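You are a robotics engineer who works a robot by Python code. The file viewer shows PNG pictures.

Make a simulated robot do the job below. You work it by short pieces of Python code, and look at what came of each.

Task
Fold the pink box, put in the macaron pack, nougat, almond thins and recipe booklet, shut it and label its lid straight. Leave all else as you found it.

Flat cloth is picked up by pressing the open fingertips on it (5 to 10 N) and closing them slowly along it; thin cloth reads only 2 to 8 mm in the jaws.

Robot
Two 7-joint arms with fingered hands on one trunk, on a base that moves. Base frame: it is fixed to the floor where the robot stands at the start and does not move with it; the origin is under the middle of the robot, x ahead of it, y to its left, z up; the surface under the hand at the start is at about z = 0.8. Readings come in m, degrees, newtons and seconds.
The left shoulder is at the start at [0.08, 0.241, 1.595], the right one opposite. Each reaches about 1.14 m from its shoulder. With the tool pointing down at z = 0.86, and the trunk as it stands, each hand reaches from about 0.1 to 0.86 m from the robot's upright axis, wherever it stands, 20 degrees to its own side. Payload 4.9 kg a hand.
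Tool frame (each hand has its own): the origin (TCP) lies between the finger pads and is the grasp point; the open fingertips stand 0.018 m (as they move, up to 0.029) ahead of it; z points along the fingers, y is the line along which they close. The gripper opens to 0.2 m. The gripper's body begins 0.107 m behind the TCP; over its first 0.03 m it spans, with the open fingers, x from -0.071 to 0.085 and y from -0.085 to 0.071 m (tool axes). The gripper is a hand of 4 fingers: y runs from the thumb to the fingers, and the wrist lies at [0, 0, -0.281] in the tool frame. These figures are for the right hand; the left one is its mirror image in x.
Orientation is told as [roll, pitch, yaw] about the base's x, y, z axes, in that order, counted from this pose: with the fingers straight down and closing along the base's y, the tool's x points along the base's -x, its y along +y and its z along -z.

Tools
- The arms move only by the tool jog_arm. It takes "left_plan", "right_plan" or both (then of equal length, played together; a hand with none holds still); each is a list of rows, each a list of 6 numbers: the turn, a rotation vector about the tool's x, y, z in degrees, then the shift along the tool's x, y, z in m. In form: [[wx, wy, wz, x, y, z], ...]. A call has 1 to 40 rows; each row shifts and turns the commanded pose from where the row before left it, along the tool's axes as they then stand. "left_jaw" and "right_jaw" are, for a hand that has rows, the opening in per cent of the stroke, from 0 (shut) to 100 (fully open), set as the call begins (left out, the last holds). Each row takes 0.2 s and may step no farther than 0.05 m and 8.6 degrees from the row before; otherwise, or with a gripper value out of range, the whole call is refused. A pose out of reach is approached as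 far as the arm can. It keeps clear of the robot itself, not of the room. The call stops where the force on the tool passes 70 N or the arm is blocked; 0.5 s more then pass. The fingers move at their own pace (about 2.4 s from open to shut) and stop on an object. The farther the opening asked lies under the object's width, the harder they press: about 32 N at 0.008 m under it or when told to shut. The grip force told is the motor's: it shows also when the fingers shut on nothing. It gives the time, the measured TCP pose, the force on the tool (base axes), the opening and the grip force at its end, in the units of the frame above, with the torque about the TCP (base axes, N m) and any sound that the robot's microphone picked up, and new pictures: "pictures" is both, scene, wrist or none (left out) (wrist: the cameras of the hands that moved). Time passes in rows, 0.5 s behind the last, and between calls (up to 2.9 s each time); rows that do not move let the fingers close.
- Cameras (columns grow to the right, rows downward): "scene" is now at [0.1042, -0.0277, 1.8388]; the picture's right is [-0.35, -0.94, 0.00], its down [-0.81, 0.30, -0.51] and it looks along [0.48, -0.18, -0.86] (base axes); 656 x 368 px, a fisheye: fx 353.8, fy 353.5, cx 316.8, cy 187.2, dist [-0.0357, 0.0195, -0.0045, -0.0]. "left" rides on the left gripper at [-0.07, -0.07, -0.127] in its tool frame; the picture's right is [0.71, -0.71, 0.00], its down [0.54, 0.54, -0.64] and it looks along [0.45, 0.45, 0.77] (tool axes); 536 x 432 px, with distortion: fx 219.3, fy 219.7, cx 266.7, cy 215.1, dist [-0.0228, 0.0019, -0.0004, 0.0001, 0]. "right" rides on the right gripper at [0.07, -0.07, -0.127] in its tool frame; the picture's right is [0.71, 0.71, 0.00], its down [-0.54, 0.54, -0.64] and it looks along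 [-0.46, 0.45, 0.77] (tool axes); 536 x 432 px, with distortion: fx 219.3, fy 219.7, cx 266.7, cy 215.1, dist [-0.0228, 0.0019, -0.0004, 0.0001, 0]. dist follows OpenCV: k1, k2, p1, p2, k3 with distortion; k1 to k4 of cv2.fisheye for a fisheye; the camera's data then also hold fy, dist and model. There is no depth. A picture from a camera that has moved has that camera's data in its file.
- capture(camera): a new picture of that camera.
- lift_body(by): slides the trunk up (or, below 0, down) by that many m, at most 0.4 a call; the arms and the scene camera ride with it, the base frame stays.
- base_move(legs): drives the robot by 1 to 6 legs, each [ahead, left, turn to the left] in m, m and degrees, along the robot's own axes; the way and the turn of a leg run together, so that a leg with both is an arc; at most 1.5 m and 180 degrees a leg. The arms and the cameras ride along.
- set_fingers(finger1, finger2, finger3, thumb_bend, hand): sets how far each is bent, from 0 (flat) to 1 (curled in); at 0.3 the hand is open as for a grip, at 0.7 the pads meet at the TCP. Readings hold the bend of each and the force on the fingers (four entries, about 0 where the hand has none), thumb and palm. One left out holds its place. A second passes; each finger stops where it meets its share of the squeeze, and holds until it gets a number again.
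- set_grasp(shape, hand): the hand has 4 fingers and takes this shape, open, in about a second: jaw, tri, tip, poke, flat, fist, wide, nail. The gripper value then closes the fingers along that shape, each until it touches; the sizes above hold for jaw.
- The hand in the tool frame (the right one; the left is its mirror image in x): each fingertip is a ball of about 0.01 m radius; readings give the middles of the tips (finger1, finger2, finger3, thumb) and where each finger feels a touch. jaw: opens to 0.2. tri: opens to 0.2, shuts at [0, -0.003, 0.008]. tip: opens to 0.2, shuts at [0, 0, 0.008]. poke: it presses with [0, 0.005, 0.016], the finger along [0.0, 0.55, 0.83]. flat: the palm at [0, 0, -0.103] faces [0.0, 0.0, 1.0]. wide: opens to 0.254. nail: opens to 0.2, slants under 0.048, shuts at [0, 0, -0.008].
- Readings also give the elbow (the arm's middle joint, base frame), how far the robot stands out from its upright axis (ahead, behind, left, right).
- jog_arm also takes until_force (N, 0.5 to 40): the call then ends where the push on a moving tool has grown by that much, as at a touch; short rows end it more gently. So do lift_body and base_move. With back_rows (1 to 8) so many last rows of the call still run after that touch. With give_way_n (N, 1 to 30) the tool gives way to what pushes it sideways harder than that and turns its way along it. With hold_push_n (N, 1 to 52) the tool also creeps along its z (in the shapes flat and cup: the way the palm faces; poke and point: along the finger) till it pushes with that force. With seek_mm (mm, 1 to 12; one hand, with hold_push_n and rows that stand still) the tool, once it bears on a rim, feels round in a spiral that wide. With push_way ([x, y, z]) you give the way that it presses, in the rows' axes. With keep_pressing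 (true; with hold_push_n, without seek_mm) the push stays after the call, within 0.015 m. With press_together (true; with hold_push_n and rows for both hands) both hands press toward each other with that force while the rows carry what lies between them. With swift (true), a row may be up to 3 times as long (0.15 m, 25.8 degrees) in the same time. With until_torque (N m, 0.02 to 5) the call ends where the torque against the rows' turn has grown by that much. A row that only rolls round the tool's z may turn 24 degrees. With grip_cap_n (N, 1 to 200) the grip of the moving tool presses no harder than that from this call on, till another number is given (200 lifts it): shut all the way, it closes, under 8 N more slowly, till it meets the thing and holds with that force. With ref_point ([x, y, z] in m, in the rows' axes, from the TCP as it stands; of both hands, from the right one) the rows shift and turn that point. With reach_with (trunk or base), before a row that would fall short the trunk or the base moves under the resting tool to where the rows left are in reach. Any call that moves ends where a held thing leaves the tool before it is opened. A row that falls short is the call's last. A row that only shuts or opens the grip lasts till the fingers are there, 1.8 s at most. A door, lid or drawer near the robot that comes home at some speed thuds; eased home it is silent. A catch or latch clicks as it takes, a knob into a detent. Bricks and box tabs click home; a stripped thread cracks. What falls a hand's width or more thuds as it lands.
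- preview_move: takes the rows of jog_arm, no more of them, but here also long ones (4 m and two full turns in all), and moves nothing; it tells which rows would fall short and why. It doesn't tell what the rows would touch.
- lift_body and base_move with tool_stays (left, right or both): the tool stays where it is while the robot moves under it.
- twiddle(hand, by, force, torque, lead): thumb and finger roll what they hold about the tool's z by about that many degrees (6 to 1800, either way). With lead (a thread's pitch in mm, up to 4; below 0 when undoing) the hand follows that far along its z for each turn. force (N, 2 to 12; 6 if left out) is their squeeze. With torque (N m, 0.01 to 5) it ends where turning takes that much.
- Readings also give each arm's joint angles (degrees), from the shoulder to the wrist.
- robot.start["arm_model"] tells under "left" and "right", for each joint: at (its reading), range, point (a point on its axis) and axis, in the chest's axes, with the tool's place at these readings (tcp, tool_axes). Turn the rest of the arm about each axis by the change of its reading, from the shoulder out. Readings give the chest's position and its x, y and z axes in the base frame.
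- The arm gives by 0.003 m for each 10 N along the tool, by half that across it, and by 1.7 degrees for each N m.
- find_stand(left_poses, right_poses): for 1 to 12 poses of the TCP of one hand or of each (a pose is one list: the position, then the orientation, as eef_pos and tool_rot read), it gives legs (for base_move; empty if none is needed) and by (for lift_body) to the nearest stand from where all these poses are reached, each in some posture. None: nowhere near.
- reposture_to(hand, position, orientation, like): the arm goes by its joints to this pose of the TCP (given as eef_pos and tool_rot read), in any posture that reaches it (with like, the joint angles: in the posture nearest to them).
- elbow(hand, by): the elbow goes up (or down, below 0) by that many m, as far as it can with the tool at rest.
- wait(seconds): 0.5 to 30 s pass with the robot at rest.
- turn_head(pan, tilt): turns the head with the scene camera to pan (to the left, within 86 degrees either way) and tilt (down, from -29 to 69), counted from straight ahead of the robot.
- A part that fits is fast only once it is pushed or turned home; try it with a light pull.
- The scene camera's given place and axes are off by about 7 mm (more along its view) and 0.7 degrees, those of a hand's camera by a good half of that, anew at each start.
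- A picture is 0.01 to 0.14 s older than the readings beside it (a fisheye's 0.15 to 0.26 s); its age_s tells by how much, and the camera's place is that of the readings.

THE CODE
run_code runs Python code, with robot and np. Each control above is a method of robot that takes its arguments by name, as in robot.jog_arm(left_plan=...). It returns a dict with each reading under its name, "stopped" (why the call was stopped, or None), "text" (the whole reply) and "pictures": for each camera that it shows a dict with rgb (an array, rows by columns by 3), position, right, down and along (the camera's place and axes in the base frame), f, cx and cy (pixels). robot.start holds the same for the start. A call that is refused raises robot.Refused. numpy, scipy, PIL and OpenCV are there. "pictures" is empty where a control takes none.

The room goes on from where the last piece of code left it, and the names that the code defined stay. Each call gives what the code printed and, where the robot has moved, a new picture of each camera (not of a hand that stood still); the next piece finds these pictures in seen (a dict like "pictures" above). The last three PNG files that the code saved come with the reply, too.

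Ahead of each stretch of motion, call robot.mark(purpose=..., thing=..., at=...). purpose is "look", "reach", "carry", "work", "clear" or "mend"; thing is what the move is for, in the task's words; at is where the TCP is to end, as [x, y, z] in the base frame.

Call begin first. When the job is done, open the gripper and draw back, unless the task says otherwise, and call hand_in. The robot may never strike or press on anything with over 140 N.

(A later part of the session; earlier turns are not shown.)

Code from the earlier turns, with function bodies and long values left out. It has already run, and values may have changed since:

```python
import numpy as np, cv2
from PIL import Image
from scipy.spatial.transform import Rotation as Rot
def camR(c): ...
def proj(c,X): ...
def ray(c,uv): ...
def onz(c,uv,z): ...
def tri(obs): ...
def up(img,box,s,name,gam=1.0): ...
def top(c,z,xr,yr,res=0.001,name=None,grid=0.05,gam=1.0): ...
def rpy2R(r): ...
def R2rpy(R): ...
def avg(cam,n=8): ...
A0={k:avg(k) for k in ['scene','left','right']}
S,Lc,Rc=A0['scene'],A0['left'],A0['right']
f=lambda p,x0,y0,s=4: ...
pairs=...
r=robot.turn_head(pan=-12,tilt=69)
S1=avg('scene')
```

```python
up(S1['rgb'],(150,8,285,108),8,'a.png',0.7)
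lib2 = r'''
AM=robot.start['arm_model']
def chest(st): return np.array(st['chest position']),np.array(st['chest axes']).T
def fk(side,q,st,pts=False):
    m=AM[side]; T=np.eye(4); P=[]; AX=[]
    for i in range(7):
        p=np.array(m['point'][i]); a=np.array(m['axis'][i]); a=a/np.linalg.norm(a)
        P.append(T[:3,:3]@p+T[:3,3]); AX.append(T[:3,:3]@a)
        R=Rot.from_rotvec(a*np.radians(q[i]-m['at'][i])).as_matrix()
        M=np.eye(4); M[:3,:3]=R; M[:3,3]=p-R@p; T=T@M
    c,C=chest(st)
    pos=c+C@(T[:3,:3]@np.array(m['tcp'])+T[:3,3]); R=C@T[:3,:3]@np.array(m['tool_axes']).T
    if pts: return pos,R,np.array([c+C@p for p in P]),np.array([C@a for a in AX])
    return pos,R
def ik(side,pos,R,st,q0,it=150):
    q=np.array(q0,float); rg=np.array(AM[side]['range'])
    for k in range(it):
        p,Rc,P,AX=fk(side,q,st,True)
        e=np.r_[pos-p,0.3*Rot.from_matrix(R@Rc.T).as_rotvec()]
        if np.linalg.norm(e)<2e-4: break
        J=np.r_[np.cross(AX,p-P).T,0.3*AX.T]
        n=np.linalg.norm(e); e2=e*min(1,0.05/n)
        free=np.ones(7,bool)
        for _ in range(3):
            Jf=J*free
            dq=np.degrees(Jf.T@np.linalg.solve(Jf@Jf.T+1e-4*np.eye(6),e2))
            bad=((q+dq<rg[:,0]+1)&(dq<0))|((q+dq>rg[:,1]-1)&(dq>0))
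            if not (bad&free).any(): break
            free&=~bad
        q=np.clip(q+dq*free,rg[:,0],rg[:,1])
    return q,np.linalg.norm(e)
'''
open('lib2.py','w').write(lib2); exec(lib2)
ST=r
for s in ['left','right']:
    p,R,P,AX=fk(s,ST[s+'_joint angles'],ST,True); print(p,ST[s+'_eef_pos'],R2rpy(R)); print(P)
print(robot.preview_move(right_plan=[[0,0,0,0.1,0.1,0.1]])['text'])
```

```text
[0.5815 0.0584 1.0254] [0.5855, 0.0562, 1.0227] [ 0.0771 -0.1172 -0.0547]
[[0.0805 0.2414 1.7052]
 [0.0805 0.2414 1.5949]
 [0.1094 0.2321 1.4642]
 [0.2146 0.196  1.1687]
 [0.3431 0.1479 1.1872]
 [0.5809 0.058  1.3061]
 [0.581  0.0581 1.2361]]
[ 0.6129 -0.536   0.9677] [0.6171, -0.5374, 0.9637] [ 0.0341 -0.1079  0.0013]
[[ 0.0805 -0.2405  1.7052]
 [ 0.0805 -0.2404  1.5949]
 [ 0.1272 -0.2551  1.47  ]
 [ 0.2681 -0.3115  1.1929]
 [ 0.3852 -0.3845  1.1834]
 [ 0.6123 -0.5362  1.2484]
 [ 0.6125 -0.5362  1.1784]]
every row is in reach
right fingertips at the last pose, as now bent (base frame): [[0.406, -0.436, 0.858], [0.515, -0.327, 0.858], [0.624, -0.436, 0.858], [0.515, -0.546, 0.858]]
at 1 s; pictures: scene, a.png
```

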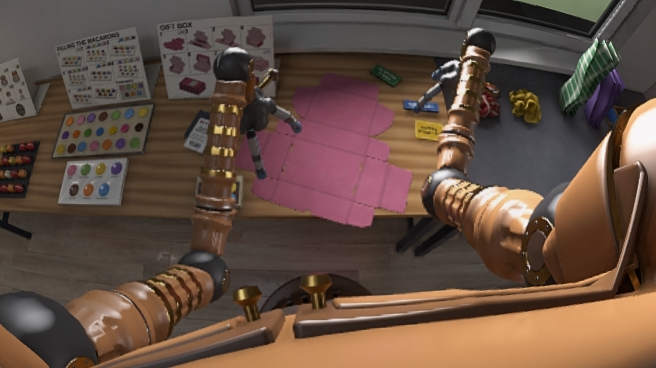

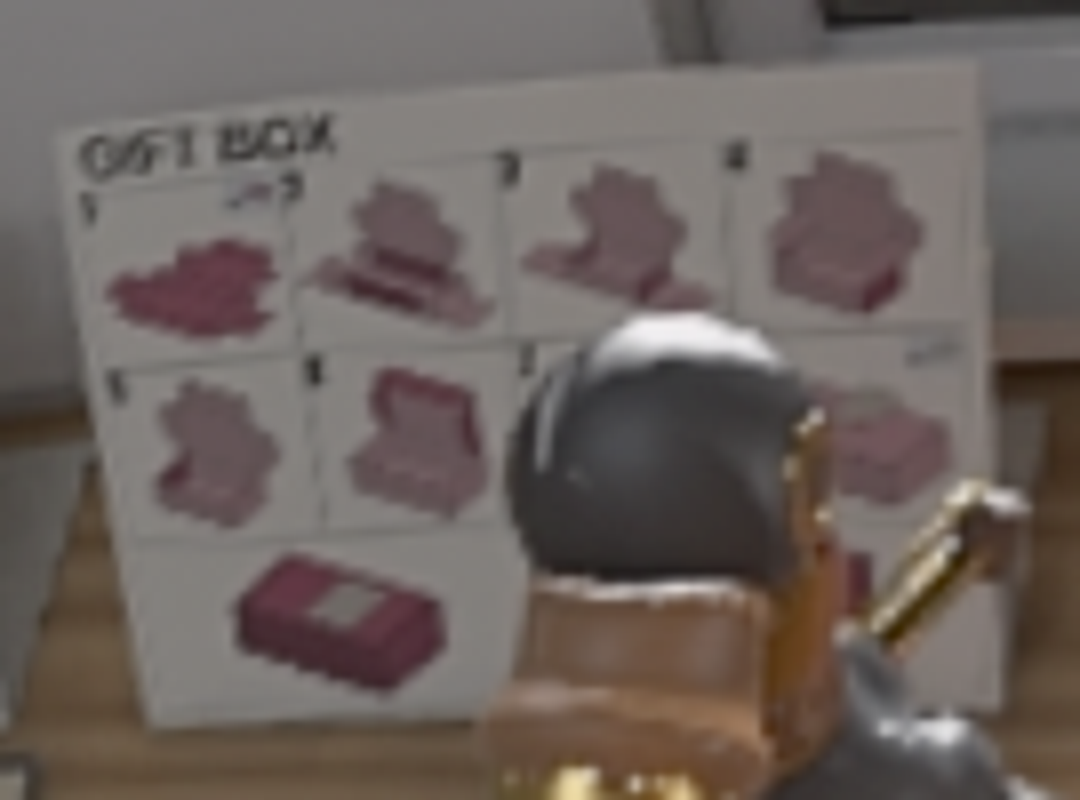

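```python
lib3 = r'''
from scipy.spatial.transform import Slerp
from scipy.interpolate import PchipInterpolator
def upd(r):
    global ST
    ST={**ST,**{k:v for k,v in r.items() if k!='pictures'}}; return r
def pose(s): return np.array(ST[s+'_eef_pos'],float),rpy2R(ST[s+'_tool_rot'])
def unit(v): v=np.array(v,float); return v/np.linalg.norm(v)
def Rz(a): return Rot.from_euler('z',a,degrees=True).as_matrix()
def Rx(a): return Rot.from_euler('x',a,degrees=True).as_matrix()
def Ry(a): return Rot.from_euler('y',a,degrees=True).as_matrix()
def Rax(ax,a): return Rot.from_rotvec(unit(ax)*np.radians(a)).as_matrix()
def ang(A,B): return np.degrees(Rot.from_matrix(A.T@B).magnitude())
def frame(z,tool_dir,world_dir):
    "tool z along z; the tool's tool_dir (x,y) points as near as can be along world_dir"
    z=unit(z); w=np.array(world_dir,float); w=unit(w-z*(w@z))
    B=np.c_[w,np.cross(z,w),z]
    return B@Rz(-np.degrees(np.arctan2(tool_dir[1],tool_dir[0])))
def path(wps,v=0.035,w=7.0,n=None,ease=True,smooth=True):
    "poses along waypoints [(p,R),...]; v m and w deg per row"
    P=np.array([a for a,_ in wps],float); Rs=Rot.from_matrix(np.array([b for _,b in wps]))
    c=[0]
    for i in range(1,len(P)): c.append(c[-1]+max(np.linalg.norm(P[i]-P[i-1])/v,ang(wps[i-1][1],wps[i][1])/w,1e-3))
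    c=np.array(c)
    if n is None: n=int(np.ceil(c[-1]+(1.5 if ease else 0)))
    n=max(n,1)
    while True:
        wt=np.ones(n)
        if ease and n>=4: wt[0]=wt[-1]=0.45; wt[1]=wt[-2]=0.85
        t=np.clip(np.cumsum(wt)/wt.sum()*c[-1],0,c[-1])
        pp=PchipInterpolator(c,P)(t) if (smooth and len(P)>2) else np.array([np.interp(t,c,P[:,k]) for k in range(3)]).T
        out=list(zip(pp,Slerp(c,Rs)(t).as_matrix()))
        rw=np.array(rows(wps[0],out))
        if np.linalg.norm(rw[:,3:],axis=1).max()<0.0495 and np.linalg.norm(rw[:,:3],axis=1).max()<8.5: return out
        n+=1
def rows(start,ps):
    p,R=start; out=[]
    for q,Q in ps:
        out.append([float(x) for x in np.r_[np.degrees(Rot.from_matrix(R.T@Q).as_rotvec()),R.T@(q-p)]]); p,R=q,Q
    return out
def brief(r,sides=('left','right')):
    print('t',r.get('t'),'stopped:',r.get('stopped'))
    for s in sides:
        print(' ',s,r[s+'_eef_pos'],r[s+'_tool_rot'],'F',r[s+'_force'],'T',r[s+'_torque'],'w',r[s+'_grip_width'],'ff',r[s+'_finger forces'],'q',r[s+'_joint angles'])
    known=set(robot.start.keys())
    for k in r:
        if k not in known: print('   ',k,':',r[k])
    for l in r['text'].split('\n'):
        if l.split(':')[0] not in r and l.strip(): print('   >',l)
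def plans(L=None,R=None,v=0.035,w=7.0,ease=True,smooth=True,n=None):
    W={s:[pose(s)]+list(x) for s,x in (('left',L),('right',R)) if x is not None}
    ps={s:path(x,v,w,n,ease,smooth) for s,x in W.items()}
    while len(set(len(x) for x in ps.values()))>1:
        m=max(len(x) for x in ps.values()); ps={s:path(x,v,w,m,ease,smooth) for s,x in W.items()}
    return ps
def go(L=None,R=None,v=0.035,w=7.0,ease=True,smooth=True,n=None,still=0,quiet=False,**kw):
    ps=plans(L,R,v,w,ease,smooth,n)
    a={s+'_plan':rows(pose(s),x)+[[0.]*6]*still for s,x in ps.items()}
    r=upd(robot.jog_arm(**a,**kw))
    if not quiet: brief(r,tuple(ps))
    return r
def pre(L=None,R=None,v=0.035,w=7.0,**k):
    ps=plans(L,R,v,w,**k)
    r=robot.preview_move(**{s+'_plan':rows(pose(s),x) for s,x in ps.items()})
    print({s:len(x) for s,x in ps.items()},r['text']); return ps
def tips(s):
    p,R=pose(s); return p+np.array(ST[s+'_fingertips'])@R.T
def mark(p,thing,at): robot.mark(purpose=p,thing=thing,at=[float(round(x,3)) for x in at])
'''
open('lib3.py','w').write(lib3); exec(lib3)
p,R=pose('right'); R2=Rz(30)@Ry(-20)@R; p2=p+[-0.1,0.1,0]
pre(R=[(p2,R2)])
print(p2+np.array(ST['right_fingertips'])@R2.T)
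# table edge from the pictures
top(S1,0.8,(0.2,0.6),(-0.7,0.5),0.001,'a.png',gam=0.7)
top(A0['left'],0.8,(0.2,0.6),(-0.7,0.5),0.001,'b.png',gam=0.7)
```

```text
{'right': 7} every row is in reach
right fingertips at the last pose, as now bent (base frame): [[0.429, -0.486, 0.921], [0.463, -0.341, 0.958], [0.606, -0.384, 0.995], [0.572, -0.53, 0.958]]
[[ 0.4302 -0.4872  0.9184]
 [ 0.4644 -0.342   0.956 ]
 [ 0.6079 -0.3846  0.9929]
 [ 0.5745 -0.531   0.956 ]]
at 1 s; pictures: scene, a.png, b.png
```

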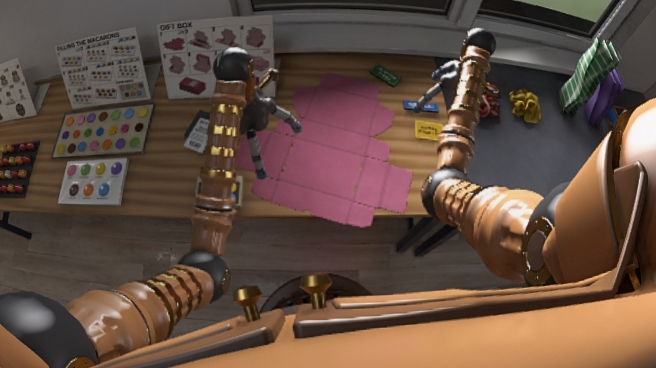

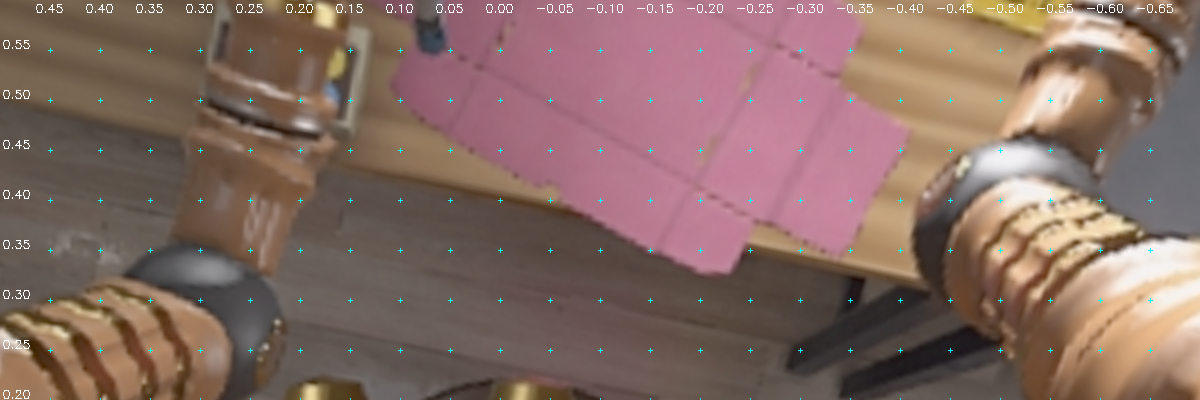

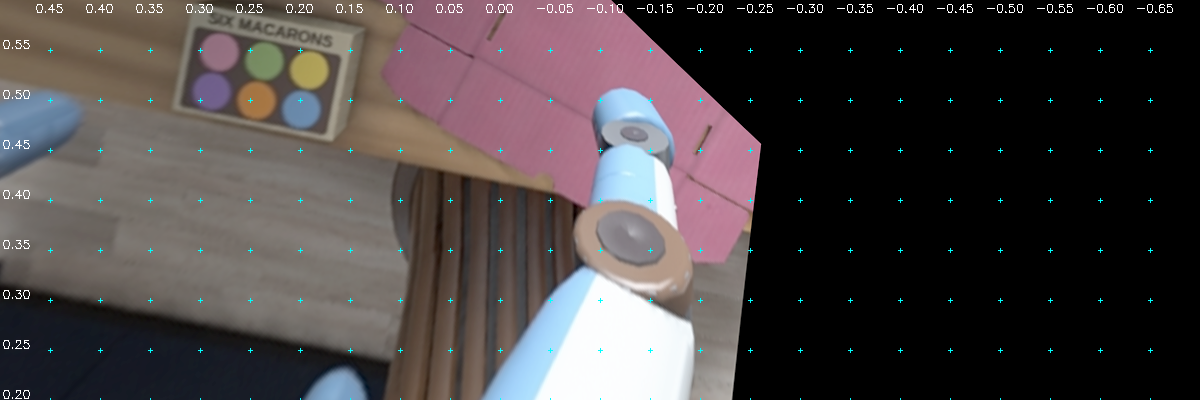

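```python
print(robot.preview_move(right_plan=[[0]*6])['text']); print(tips('right'))
lib4 = r'''
TH=-11.8; RT=Rz(TH); OT=np.array([0.415,0,0.8])
def W(p): return OT+np.asarray(p,float)@RT.T
def Tb(p): return (np.asarray(p,float)-OT)@RT
def Wd(d): return np.asarray(d,float)@RT.T
def topT(c,z,xr,yr,res=0.001,name=None,grid=0.05,gam=1.0,polys=()):
    xs=np.arange(xr[1],xr[0],-res); ys=np.arange(yr[1],yr[0],-res)
    Y,X=np.meshgrid(ys,xs)
    uv=proj(c,W(np.stack([X,Y,np.full_like(X,z)],-1))).astype(np.float32)
    im=cv2.remap(c['rgb'],uv[...,0],uv[...,1],cv2.INTER_CUBIC)
    if gam!=1: im=(255*(im/255.)**gam).astype(np.uint8)
    if grid:
        for x in np.arange(np.ceil(xr[0]/grid)*grid,xr[1],grid):
            r=int(round((xr[1]-x)/res)); cv2.putText(im,'%.2f'%x,(2,r-2),0,0.4,(255,255,255),1)
            for y in np.arange(np.ceil(yr[0]/grid)*grid,yr[1],grid):
                cc=int(round((yr[1]-y)/res)); cv2.drawMarker(im,(cc,r),(0,255,255),0,5,1)
        for y in np.arange(np.ceil(yr[0]/grid)*grid,yr[1],grid):
            cc=int(round((yr[1]-y)/res)); cv2.putText(im,'%.2f'%y,(cc-15,12),0,0.4,(255,255,255),1)
    for P,col in polys:
        Q=Tb(P); cv2.polylines(im,[np.round(np.c_[(yr[1]-Q[:,1])/res,(xr[1]-Q[:,0])/res]*8).astype(np.int32)],True,col,1,cv2.LINE_AA,3)
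    if name: Image.fromarray(im).save(name)
    return im
D=dict(a=0.079,b=0.122,h=0.073,ear=0.071,top=0.007,inn=0.074,ia=0.074,lid=0.153,lb=0.1135,tuck=0.066,tb=0.106,wing=0.066)
def hinge(p,ax,deg):
    R=Rax(ax,deg); M=np.eye(4); M[:3,:3]=R; p=np.array(p,float); M[:3,3]=p-R@p; return M
def blank(B,D=D,Ts=False):
    "B: x,y,yaw (table frame), tilt about the table edge, and crease angles"
    g=lambda k:B.get(k,0.)
    a,b,h=D['a'],D['b'],D['h']
    T0=np.eye(4); T0[:3,:3]=Rz(g('yaw'))@Rx(g('roll'))@Ry(g('pitch')); T0[:3,3]=[g('x'),g('y'),g('z')+0.0015]
    TW=np.eye(4); TW[:3,:3]=RT; TW[:3,3]=OT
    T0=TW@hinge([0,0,0],[0,-1,0],g('tilt'))@T0
    o={}; T={'base':T0}
    o['base']=[(-a,-b),(-a,b),(a,b),(a,-b)]
    T['F']=T0@hinge([-a,0,0],[0,1,0],g('F')); o['F']=[(-a,-b),(-a-h,-b),(-a-h,b),(-a,b)]
    T['B']=T0@hinge([a,0,0],[0,-1,0],g('B')); o['B']=[(a,-b),(a+h,-b),(a+h,b),(a,b)]
    l0=a+h; l1=l0+D['lid']; lb=D['lb']; tb=D['tb']; t1=l1+D['tuck']
    T['lid']=T['B']@hinge([l0,0,0],[0,-1,0],g('lid')); o['lid']=[(l0,-lb),(l1,-lb),(l1,lb),(l0,lb)]
    T['tuck']=T['lid']@hinge([l1,0,0],[0,-1,0],g('tuck')); o['tuck']=[(l1,-tb),(t1-.012,-tb),(t1,-tb+.012),(t1,tb-.012),(t1-.012,tb),(l1,tb)]
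    for n,s in (('L',1),('R',-1)):
        e=D['ear']
        for w_,f in (('F',-1),('B',1)):
            k='e'+w_+n; T[k]=T[w_]@hinge([0,s*b,0],[s,0,0],g(k))
            o[k]=[(f*(a+.001),s*b),(f*(a+.001),s*(b+e)),(f*(a+h-.02),s*(b+e)),(f*(a+h-.002),s*(b+e-.02)),(f*(a+h-.002),s*b)]
        T['o'+n]=T0@hinge([0,s*b,0],[s,0,0],g('o'+n)); o['o'+n]=[(-a,s*b),(-a,s*(b+h)),(a,s*(b+h)),(a,s*b)]
        T['t'+n]=T['o'+n]@hinge([0,s*(b+h),0],[s,0,0],g('i'+n)/2); y1=b+h+D['top']; ia=D['ia']
        o['t'+n]=[(-ia,s*(b+h)),(-ia,s*y1),(ia,s*y1),(ia,s*(b+h))]
        T['i'+n]=T['t'+n]@hinge([0,s*y1,0],[s,0,0],g('i'+n)/2); y2=y1+D['inn']
        o['i'+n]=[(-ia,s*y1),(-ia,s*y2),(ia,s*y2),(ia,s*y1)]
        T['w'+n]=T['lid']@hinge([0,s*lb,0],[s,0,0],g('w'+n)); wg=D['wing']
        o['w'+n]=[(l0+.003,s*lb),(l0+.016,s*(lb+.028)),(l0+.04,s*(lb+.053)),(l0+.065,s*(lb+wg)),(l0+.122,s*(lb+wg)),(l1-.012,s*(lb+.02)),(l1-.008,s*lb)]
    out={k:(np.c_[np.array(v),np.zeros(len(v)),np.ones(len(v))]@T[k].T)[:,:3] for k,v in o.items()}
    return (out,T) if Ts else out
def dens(P,n=8,closed=True):
    Q=np.r_[P,P[:1]] if closed else P
    return np.concatenate([np.linspace(Q[i],Q[i+1],n,endpoint=False) for i in range(len(Q)-1)]+[Q[-1:]])
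def over(c,polys,name,box=None,s=2,gam=0.8,pts=(),col=(0,255,0)):
    H,Wd_=c['rgb'].shape[:2]; x0,y0,x1,y1=box or (0,0,Wd_,H)
    a=(255*(c['rgb'][y0:y1,x0:x1]/255.)**gam).astype(np.uint8)
    im=np.array(Image.fromarray(a).resize((int((x1-x0)*s),int((y1-y0)*s)),Image.BICUBIC))
    f=lambda X:(proj(c,X)-[x0,y0]+0.5)*s-0.5
    for P in (polys.values() if isinstance(polys,dict) else polys):
        Q=dens(np.asarray(P)); ok=((Q-c['position'])@np.asarray(c['along']))>0.35*np.linalg.norm(Q-c['position'],axis=1); uv=f(Q)
        for i in range(len(Q)-1):
            if ok[i] and ok[i+1]: cv2.line(im,tuple(int(t) for t in np.round(uv[i]*8)),tuple(int(t) for t in np.round(uv[i+1]*8)),col,1,cv2.LINE_AA,3)
    for p in pts:
        u=f(np.asarray(p)); cv2.drawMarker(im,(int(round(u[0])),int(round(u[1]))),(255,255,0),0,10,1)
    if name: Image.fromarray(im).save(name)
    return im
'''
open('lib4.py','w').write(lib4); exec(lib4)
B=dict(x=0.1536,y=-0.0946,yaw=-16.9)
pl=[(P,(0,255,0)) for P in blank(B).values()]
topT(S1,0.8-0.8,(-0.1,0.6),(-0.6,0.45),0.001,'a.png',gam=0.7,polys=pl)
topT(A0['left'],0,(-0.1,0.6),(-0.6,0.45),0.001,'b.png',gam=0.7,polys=pl)
topT(A0['right'],0,(-0.1,0.6),(-0.6,0.45),0.001,'c.png',gam=0.9,polys=pl)
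```

```text
every row is in reach
right fingertips at the last pose, as now bent (base frame): [[0.506, -0.536, 0.958], [0.615, -0.427, 0.958], [0.724, -0.536, 0.957], [0.615, -0.646, 0.957]]
[[ 0.5075 -0.5371  0.9554]
 [ 0.6164 -0.4284  0.9558]
 [ 0.7258 -0.5371  0.9552]
 [ 0.6172 -0.6472  0.9555]]
at 1 s; pictures: scene, a.png, b.png, c.png
```

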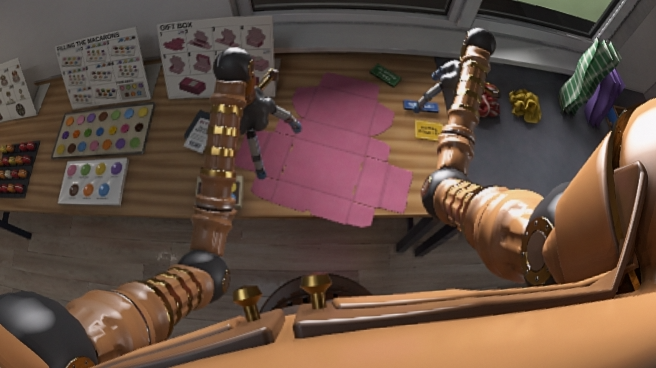

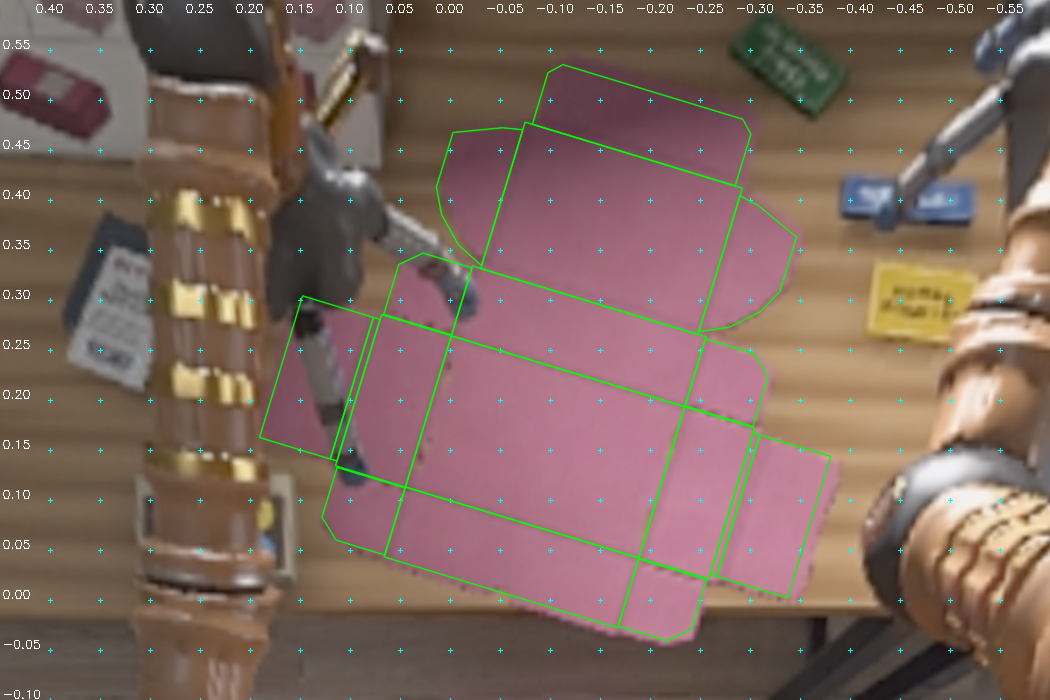

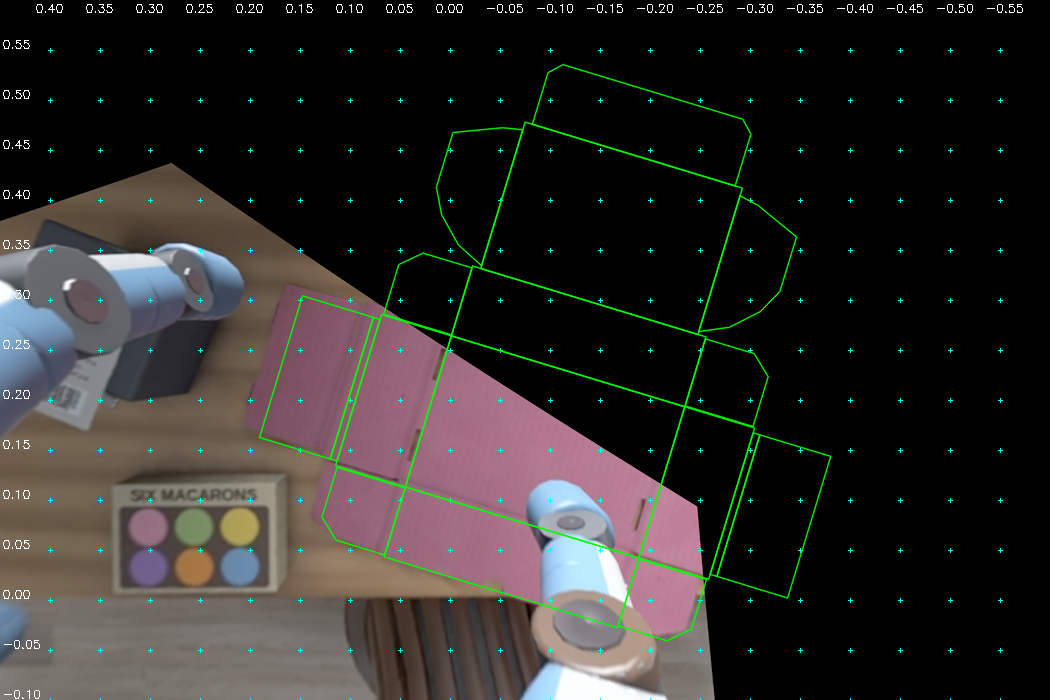

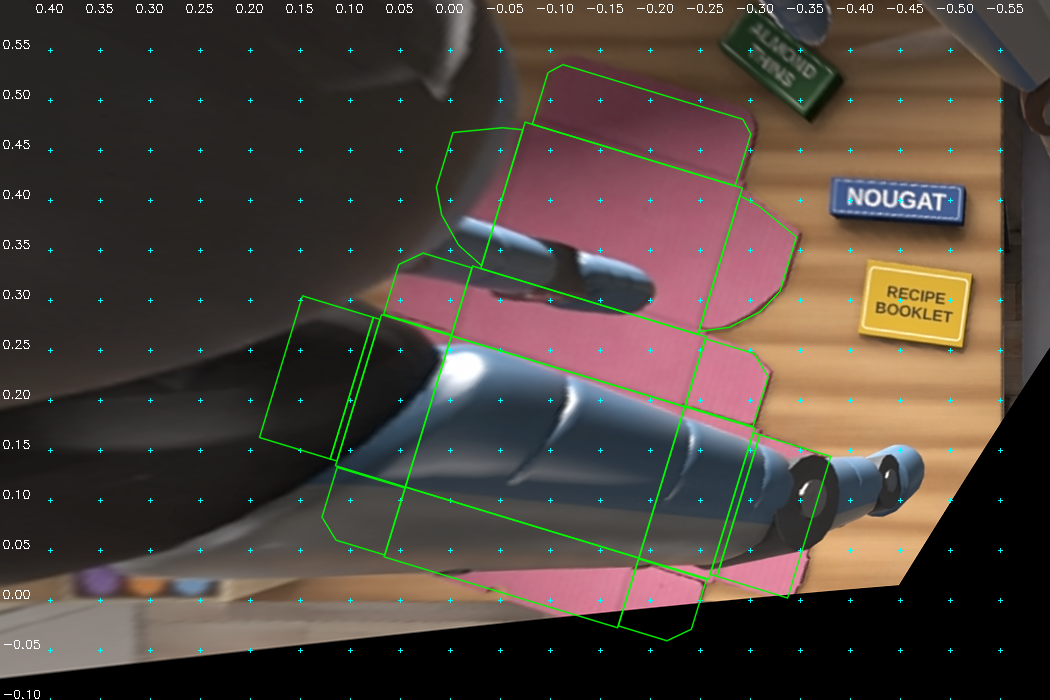

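```python
mark('reach','pink box',[0.48,-0.09,1.02])
r=upd(robot.base_move(legs=[[-0.0965,-0.04,-11.6]])); brief(r); print(r['robot x, y, heading'],r['chest position'])
r=upd(robot.set_fingers(finger1=0,finger2=1,finger3=1,thumb_bend=0,hand='left')); print(r['left_bend'],r['left_fingertips'],r['left_finger forces'])
r=upd(robot.set_grasp(shape='poke',hand='right')); print(r['right_bend'],r['right_fingertips'])
A1={k:avg(k,4) for k in ['scene','left','right']}
```

```text
t 2.9 stopped: None
  left [0.4804, -0.0958, 1.0243] [0.3, 0.0, -12.1] F [0.3, 0.2, -0.9] T [0.01, -0.02, 0.0] w 0.2 ff [0.0, 0.1, 0.1, 0.1, 0.0, 0.0] q [-18.0, 13.1, -2.5, 101.9, 0.5, -115.0, 110.6]
  right [0.3855, -0.6823, 0.9654] [0.2, 0.0, -12.1] F [-0.8, -0.4, -0.2] T [-0.01, 0.03, 0.02] w 0.1999 ff [0.0, 0.0, 0.0, 0.0, 0.1, 0.0] q [17.5, 21.4, 15.9, 82.8, -5.8, -103.3, -123.6]
[-0.1043, -0.0313, -11.9] [-0.1009, -0.0331, 1.5937]
[0.01, 0.7, 0.7, 0.0] [[-0.1399, 0.0001, -0.0098], [-0.0003, 0.0153, 0.0013], [0.0163, 0.0009, 0.0011], [0.0003, -0.1425, -0.0133]] [0.0, 0.0, 0.0, 0.0, 0.0, 0.0]
[0.75, 0.74, 0.75, 0.83] [[0.033, 0.0001, -0.0354], [0.0007, 0.0321, -0.0349], [-0.0321, -0.0003, -0.0349], [0.0003, 0.0019, 0.0071]]
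at 6 s; pictures: scene, right, left
```

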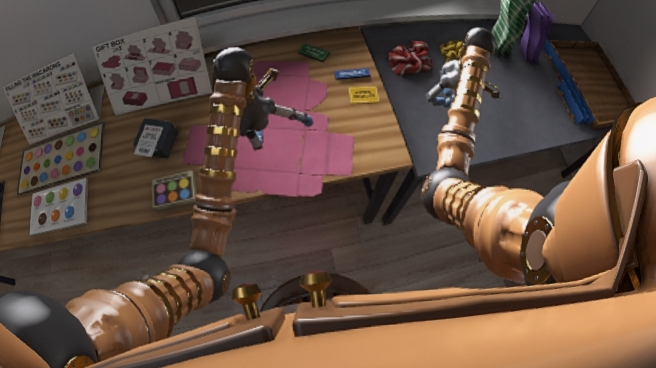

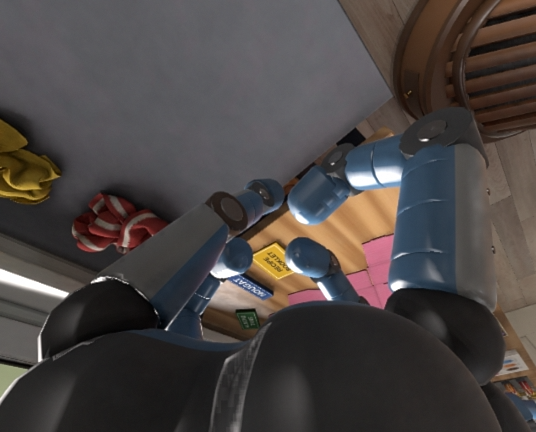

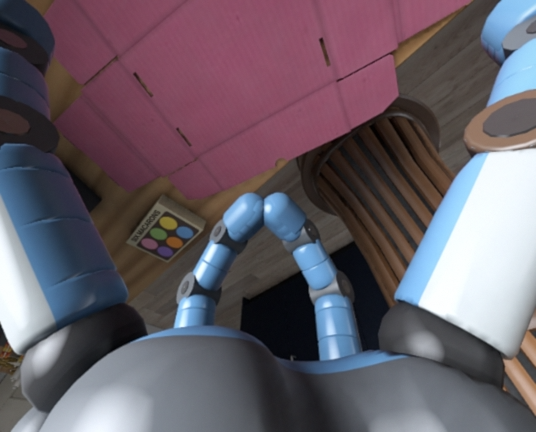

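```python
up(A1['scene']['rgb'],(88,12,220,122),8,'a.png',0.7)
up(A1['scene']['rgb'],(120,105,220,215),8,'b.png',0.6)
up(A1['left']['rgb'],(0,0,536,432),2,'c.png',0.8)
```

```text
at 6 s; pictures: a.png, b.png, c.png
```

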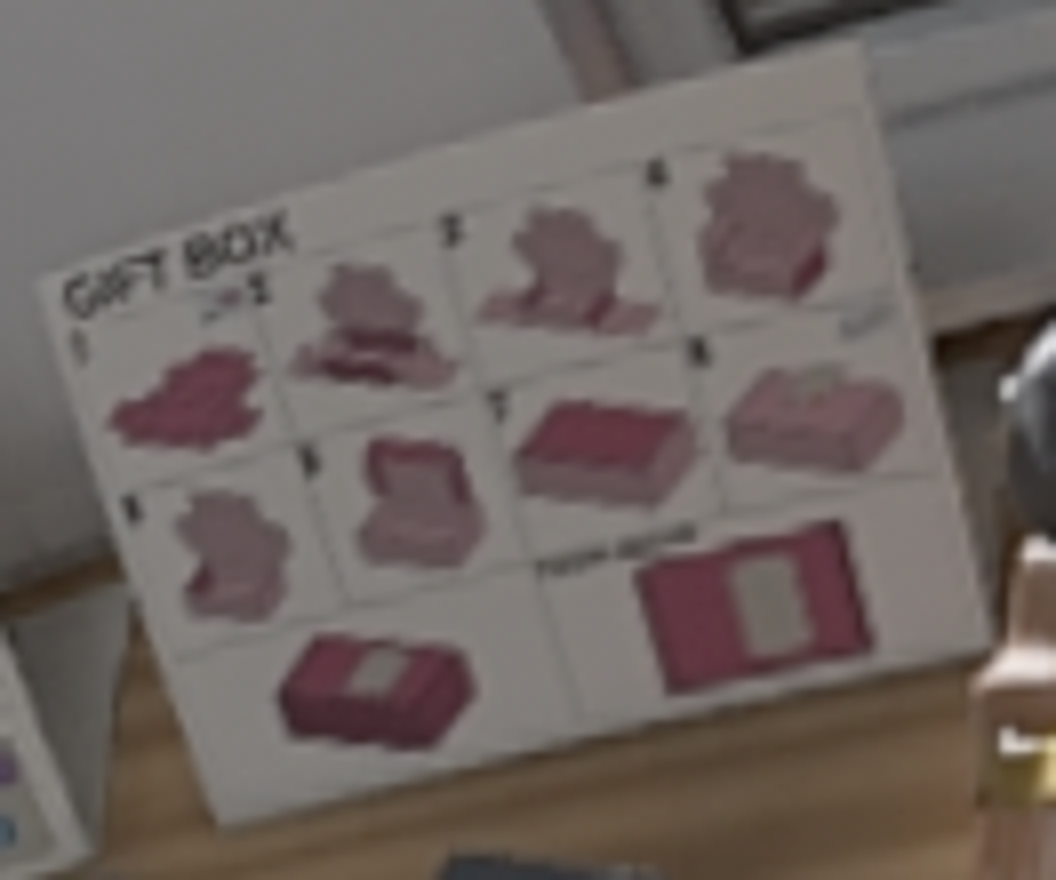

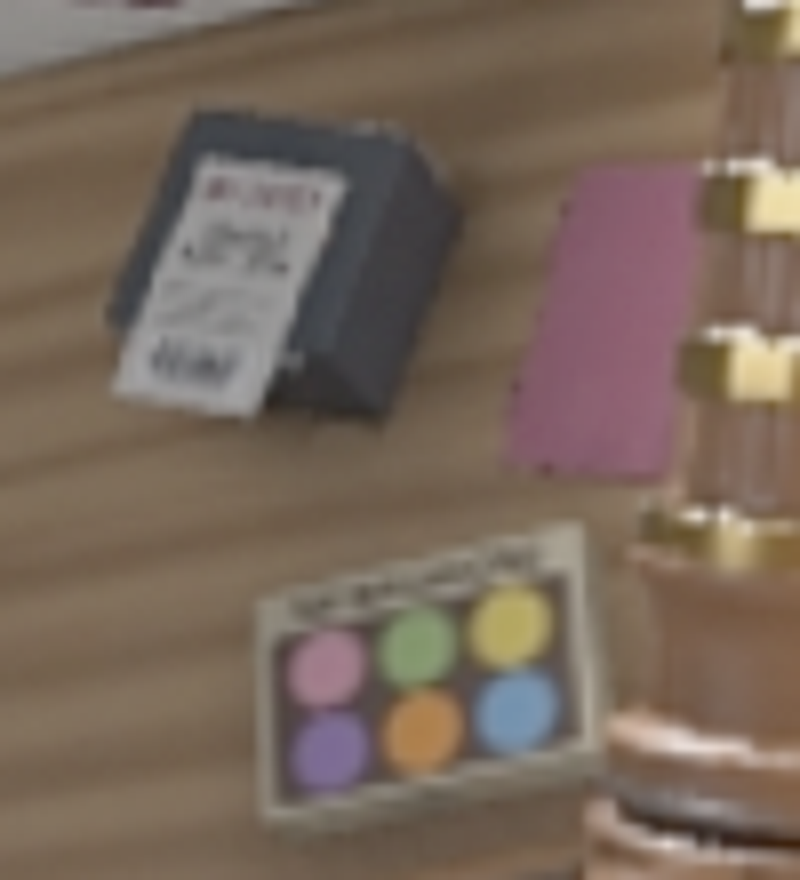

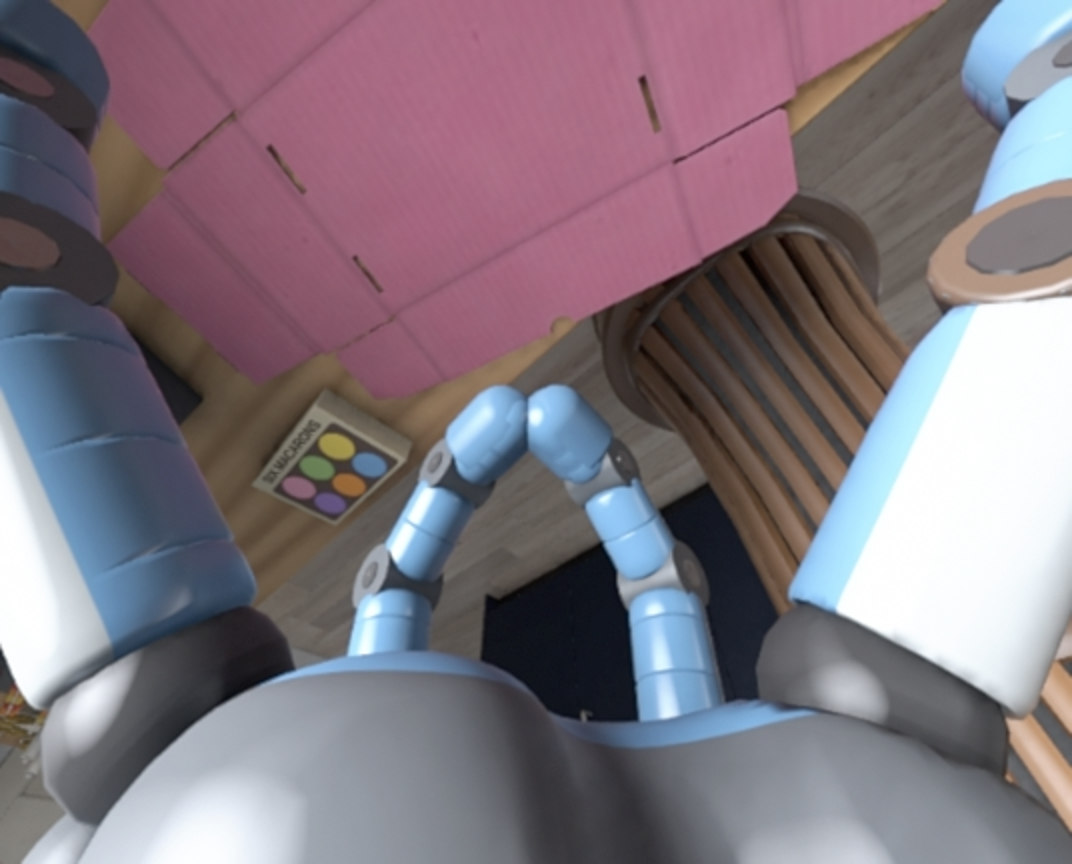

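```python
r=upd(robot.set_fingers(finger1=0.5,finger2=0.66,finger3=0.66,thumb_bend=0.5,hand='left')); print(r['left_bend'],r['left_fingertips'])
def BW(B,p): # box point -> world
    T=blank(B,D,True)[1]['base']; return T[:3,:3]@np.asarray(p,float)+T[:3,3]
def leanR(az,lean,tool_dir):
    "hand leans toward azimuth az (table frame, deg); tool_dir is its low side"
    d=Wd([np.cos(np.radians(az)),np.sin(np.radians(az)),0])
    z=-d*np.sin(np.radians(lean))+np.array([0,0,-1])*np.cos(np.radians(lean))
    return frame(z,tool_dir,d*np.cos(np.radians(lean))+np.array([0,0,-1])*np.sin(np.radians(lean)))
ft=np.array(ST['left_fingertips']); mid=(ft[0]+ft[3])/2
RL=leanR(180+B['yaw'],25,(-1,-1)); pL=BW(B,[-0.066,0,0.01+0.07])-RL@mid
print(pL,R2rpy(RL))
ps=pre(L=[(pL,RL)],w=8.2)
q=ST['left_joint angles']
for p_,R_ in ps['left']: q,e=ik('left',p_,R_,ST,q)
print(q,e)
```

```text
[0.39, 0.68, 0.68, 0.5] [[-0.0847, 0.0003, 0.0135], [0.0002, 0.0166, 0.0061], [0.017, 0.0, 0.0057], [-0.0001, -0.0683, 0.0108]]
[ 0.5294 -0.1082  0.9153] [  18.2489   17.3877 -160.8863]
{'left': 21} every row is in reach
left fingertips at the last pose, as now bent (base frame): [[0.456, -0.138, 0.878], [0.534, -0.125, 0.915], [0.546, -0.104, 0.915], [0.517, -0.048, 0.885]]
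[ -5.2706   1.6166 -14.4055  97.35    -0.9493 -73.9195 -41.8558] 0.00019682418834129735
at 8 s; pictures: scene, left
```

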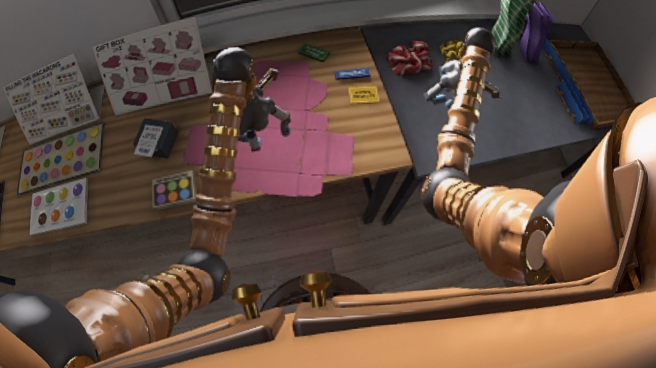

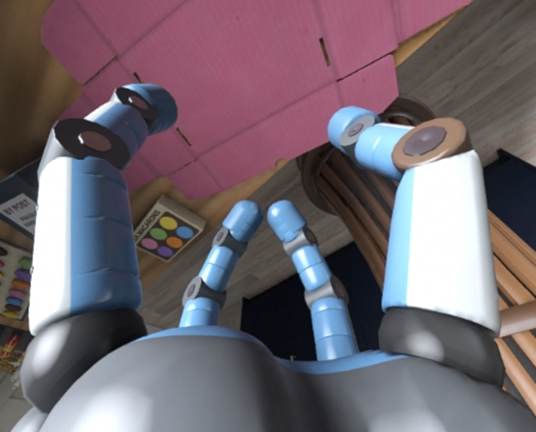

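```python
mid=np.array([-0.034,-0.034,0.011]); pL=BW(B,[-0.066,0,0.01+0.06])-RL@mid
mark('reach','pink box',pL)
r=go(L=[(pL,RL)],w=8.2); print(r['left_bend'],r['left_fingertips'])
A2={k:avg(k,4) for k in ['scene','left']}
over(A2['left'],blank(B),'a.png',s=2,pts=tips('left'))
```

```text
t 12.4 stopped: None
  left [0.521, -0.1104, 0.9024] [18.3, 17.5, -161.0] F [0.8, 1.2, 0.7] T [-0.02, 0.01, 0.02] w 0.0694 ff [0.0, 0.0, 0.0, 0.0, 0.0, 0.0] q [-7.5, -0.1, -12.5, 97.2, -1.5, -71.9, -41.7]
    left joints allow a turn about the tool's z of : [130.0, -210.0]
[0.5, 0.66, 0.66, 0.5] [[-0.0601, 0.0, 0.0082], [-0.0002, 0.0193, 0.0077], [0.0188, -0.0003, 0.0084], [-0.0001, -0.0588, 0.0079]]
at 12 s; pictures: scene, left, a.png
```

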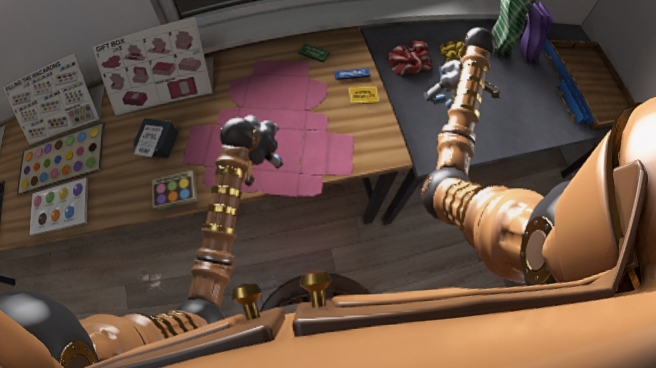

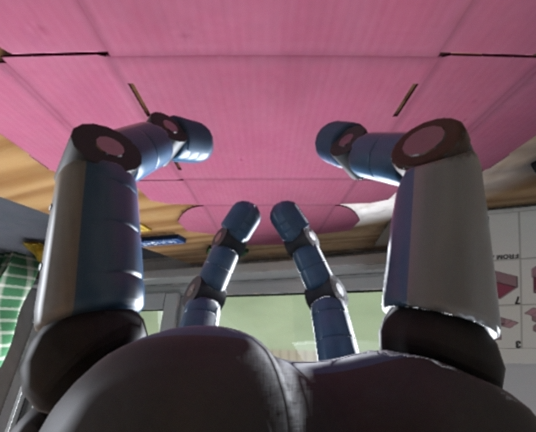

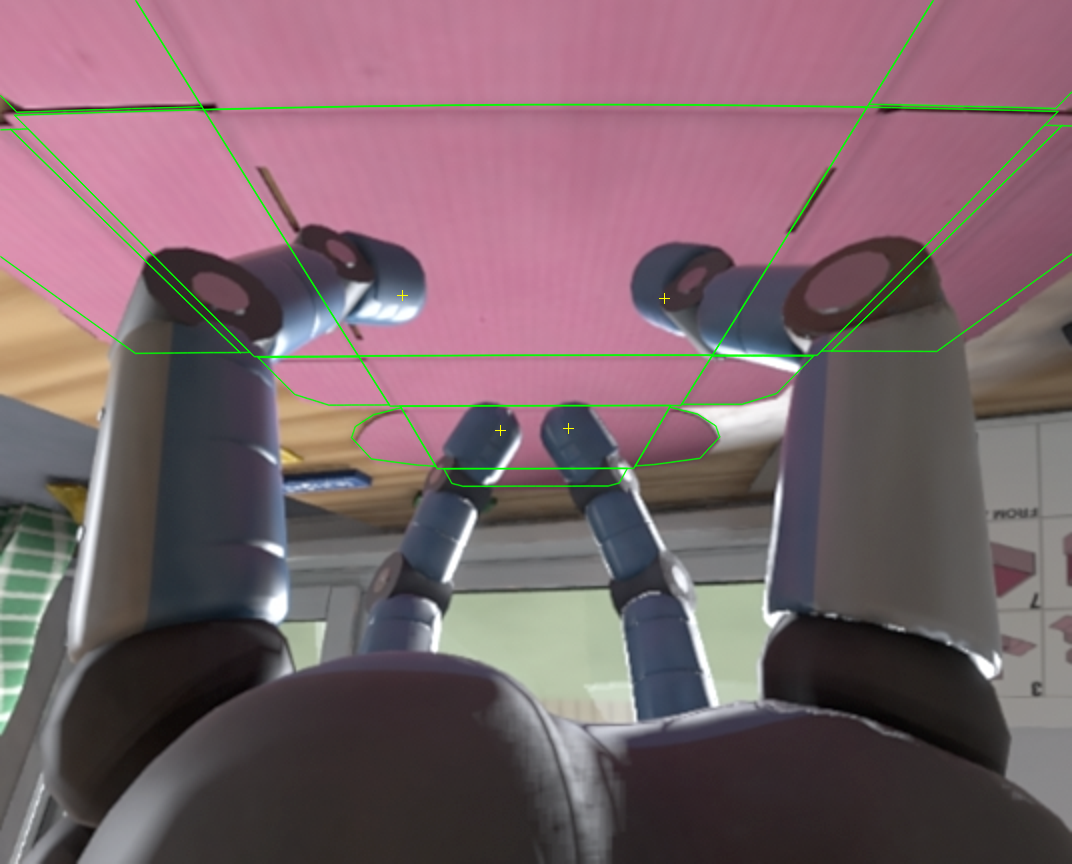

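```python
from scipy.optimize import least_squares
def adj(c,e):
    c=dict(c); M=camR(c); c['position']=np.asarray(c['position'])+M.T@np.asarray(e[:3]); M2=Rot.from_rotvec(e[3:6]).as_matrix()@M
    c['right'],c['down'],c['along']=M2; return c
g2=lambda p:f(p,0,0,2)
OBS=[]
def add(c,cam,fn,d):
    for k,p in d.items(): OBS.append((c,cam,k,np.array(fn(p))))
add(A1['left'],'left',g2,dict(bFR=(674,163),bFL=(395,316),bBL=(234,114),fR=(700,262),fL=(445,381),sFR1=(643,76),sFR0=(659,131),sFL1=(355,257),sFL0=(381,291),sBL1=(270,147),sBL0=(304,192),eFR=(786,106),eFL=(337,353),eBL=(168,170),iFL=(255,382)))
add(A0['left'],'left',lambda p:f(p,130,0),dict(bFL=(681,488),fL=(714,660),eFL=(505,542),iFL=(290,584),iBL=(75,153),sFL1=(665,327),sFL0=(682,426),sBL1=(607,8),sBL0=(631,146)))
add(A0['left'],'left',lambda p:p,dict(sFR1=(485.5,24),sFR0=(478,54.5)))
add(A2['left'],'left',g2,dict(bFR=(215,107),bFL=(878,110),eFR=(15,111),sFR0=(262,168),sFR1=(298,230),sFL0=(833,169),sFL1=(791,232),sBR1=(360,338)))
add(A0['right'],'right',lambda p:f(p,180,70),dict(bBR=(872,588),eBR=(885,452),lR=(693,624),wR=(401,580),tR=(372,702)))
add(A0['scene'],'scene',lambda p:f(p,190,100),dict(bFL=(261,600),bFR=(568,648),bBR=(594,464),iFR=(779,665),iBR=(793,497),iFL=(78,567),fR=(556,742),lR=(604,380),lL=(334,345),wR=(688,272),tR=(614,232),tL=(378,208),eBR=(688,470),eFR=(663,660)))
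def feats(x):
    a,b,h,e,io,ia,s0,s1,sy,lb,ll,tb,wx,wy=x; d={}
    for n,s in (('L',1),('R',-1)):
        d['f'+n]=(-a-h,s*b); d['l'+n]=(a+h,s*lb); d['t'+n]=(a+h+ll,s*tb); d['w'+n]=(wx,s*wy)
        for w_,t in (('F',-1),('B',1)):
            d['b'+w_+n]=(t*a,s*b); d['e'+w_+n]=(t*a,s*(b+e)); d['i'+w_+n]=(t*ia,s*io)
        d['sF'+n+'0']=(-s1,s*sy); d['sF'+n+'1']=(-s0,s*sy); d['sB'+n+'0']=(s0,s*sy); d['sB'+n+'1']=(s1,s*sy)
    return d
x0=np.r_[0.1536,-0.0946,-16.9,0,[0.079,0.122,0.073,0.071,0.276,0.074,0.025,0.057,0.118,0.1135,0.153,0.106,0.274,0.18],np.zeros(18)]
def res(x):
    F=feats(x[4:18]); E={'left':x[18:24],'right':x[24:30],'scene':x[30:36]}; o=[]
    for c,cam,k,uv in OBS:
        P=W(np.array([x[0],x[1],x[3]])+Rz(x[2])@np.array([*F[k],0])); o+=list((proj(adj(c,E[cam]),P)-uv)/0.6)
    for cam,sp,sr in (('left',0.003,0.005),('right',0.003,0.005),('scene',0.006,0.009)): o+=list(E[cam][:3]/sp)+list(E[cam][3:]/sr)
    return np.array(o)
sol=least_squares(res,x0,loss='soft_l1',x_scale=np.r_[0.01,0.01,1,np.full(33,0.01)]); x=sol.x
print(x[:4],x[4:18],x[18:].reshape(3,6),sep='\n'); rr=res(x)[:2*len(OBS)].reshape(-1,2)*0.6
print([(o[1][0],o[2],np.round(q,1).tolist()) for o,q in zip(OBS,rr) if np.abs(q).max()>0.8], np.sqrt((rr**2).mean()))
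print('sd',np.sqrt(np.diag(np.linalg.inv(sol.jac.T@sol.jac)))[:18])
```

```text
[  0.1575  -0.0891 -17.8806   0.0013]
[0.0812 0.1213 0.0753 0.0731 0.2844 0.0723 0.0259 0.0578 0.1177 0.1184
 0.1543 0.1083 0.2795 0.1803]
[[ 0.0022 -0.0023  0.0003  0.0073  0.0058 -0.0071]
 [ 0.0009  0.0032 -0.      0.0028 -0.0001 -0.0001]
 [-0.0008 -0.0005  0.0016 -0.0021  0.0069 -0.0097]]
[('l', 'bBL', [1.2, -0.5]), ('l', 'fR', [1.0, -0.5]), ('l', 'fL', [1.1, 0.2]), ('l', 'eFR', [-0.6, -1.0]), ('l', 'eFL', [-2.1, -0.6]), ('l', 'eBL', [-0.5, 1.9]), ('l', 'iFL', [1.0, 0.7]), ('l', 'eFL', [-0.9, -0.0]), ('l', 'iFL', [-1.1, -0.7]), ('l', 'bFL', [1.0, -0.3]), ('l', 'eFR', [2.7, -0.0]), ('l', 'sFR0', [-0.8, -0.2]), ('r', 'bBR', [-1.2, -0.0]), ('s', 'iFL', [-0.1, -2.3]), ('s', 'lL', [-1.0, 0.4]), ('s', 'eBR', [-0.8, 0.9])] 0.6488538712926312
sd [0.0007 0.0005 0.124  0.0029 0.0004 0.0005 0.0008 0.0008 0.0009 0.0006
 0.0003 0.0003 0.0004 0.0016 0.0017 0.0014 0.0016 0.0017]
at 12 s; pictures: none, as the robot has not moved
```

```python
CE={'left':x[18:24].copy(),'right':x[24:30].copy(),'scene':x[30:36].copy()}
def shot(cam,n=4): return adj(avg(cam,n),CE[cam])
D.update(a=0.081,b=0.1213,h=0.0753,ear=0.073,top=0.009,inn=0.078,ia=0.0723,lid=0.154,lb=0.116,tuck=0.066,tb=0.108,wing=0.066)
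B=dict(x=0.1575,y=-0.0891,yaw=-17.9)
B1=dict(x=0.046,y=-0.142,yaw=0)
pl=[(P,(0,255,0)) for P in blank(B).values()]+[(P,(255,255,0)) for P in blank(B1).values()]
topT(adj(A2['scene'],CE['scene']),0.001,(-0.12,0.6),(-0.6,0.45),0.001,'a.png',gam=0.7,polys=pl)
im1=topT(adj(A1['left'],CE['left']),0.0,(-0.05,0.2),(-0.4,0.25),0.0006,None,gam=0.7,polys=pl[:16])
im2=topT(adj(A0['left'],CE['left']),0.0,(-0.05,0.2),(-0.4,0.25),0.0006,None,gam=0.7,polys=pl[:16])
Image.fromarray(np.vstack([im1,im2])).save('b.png')
```

```text
at 12 s; pictures: a.png, b.png
```

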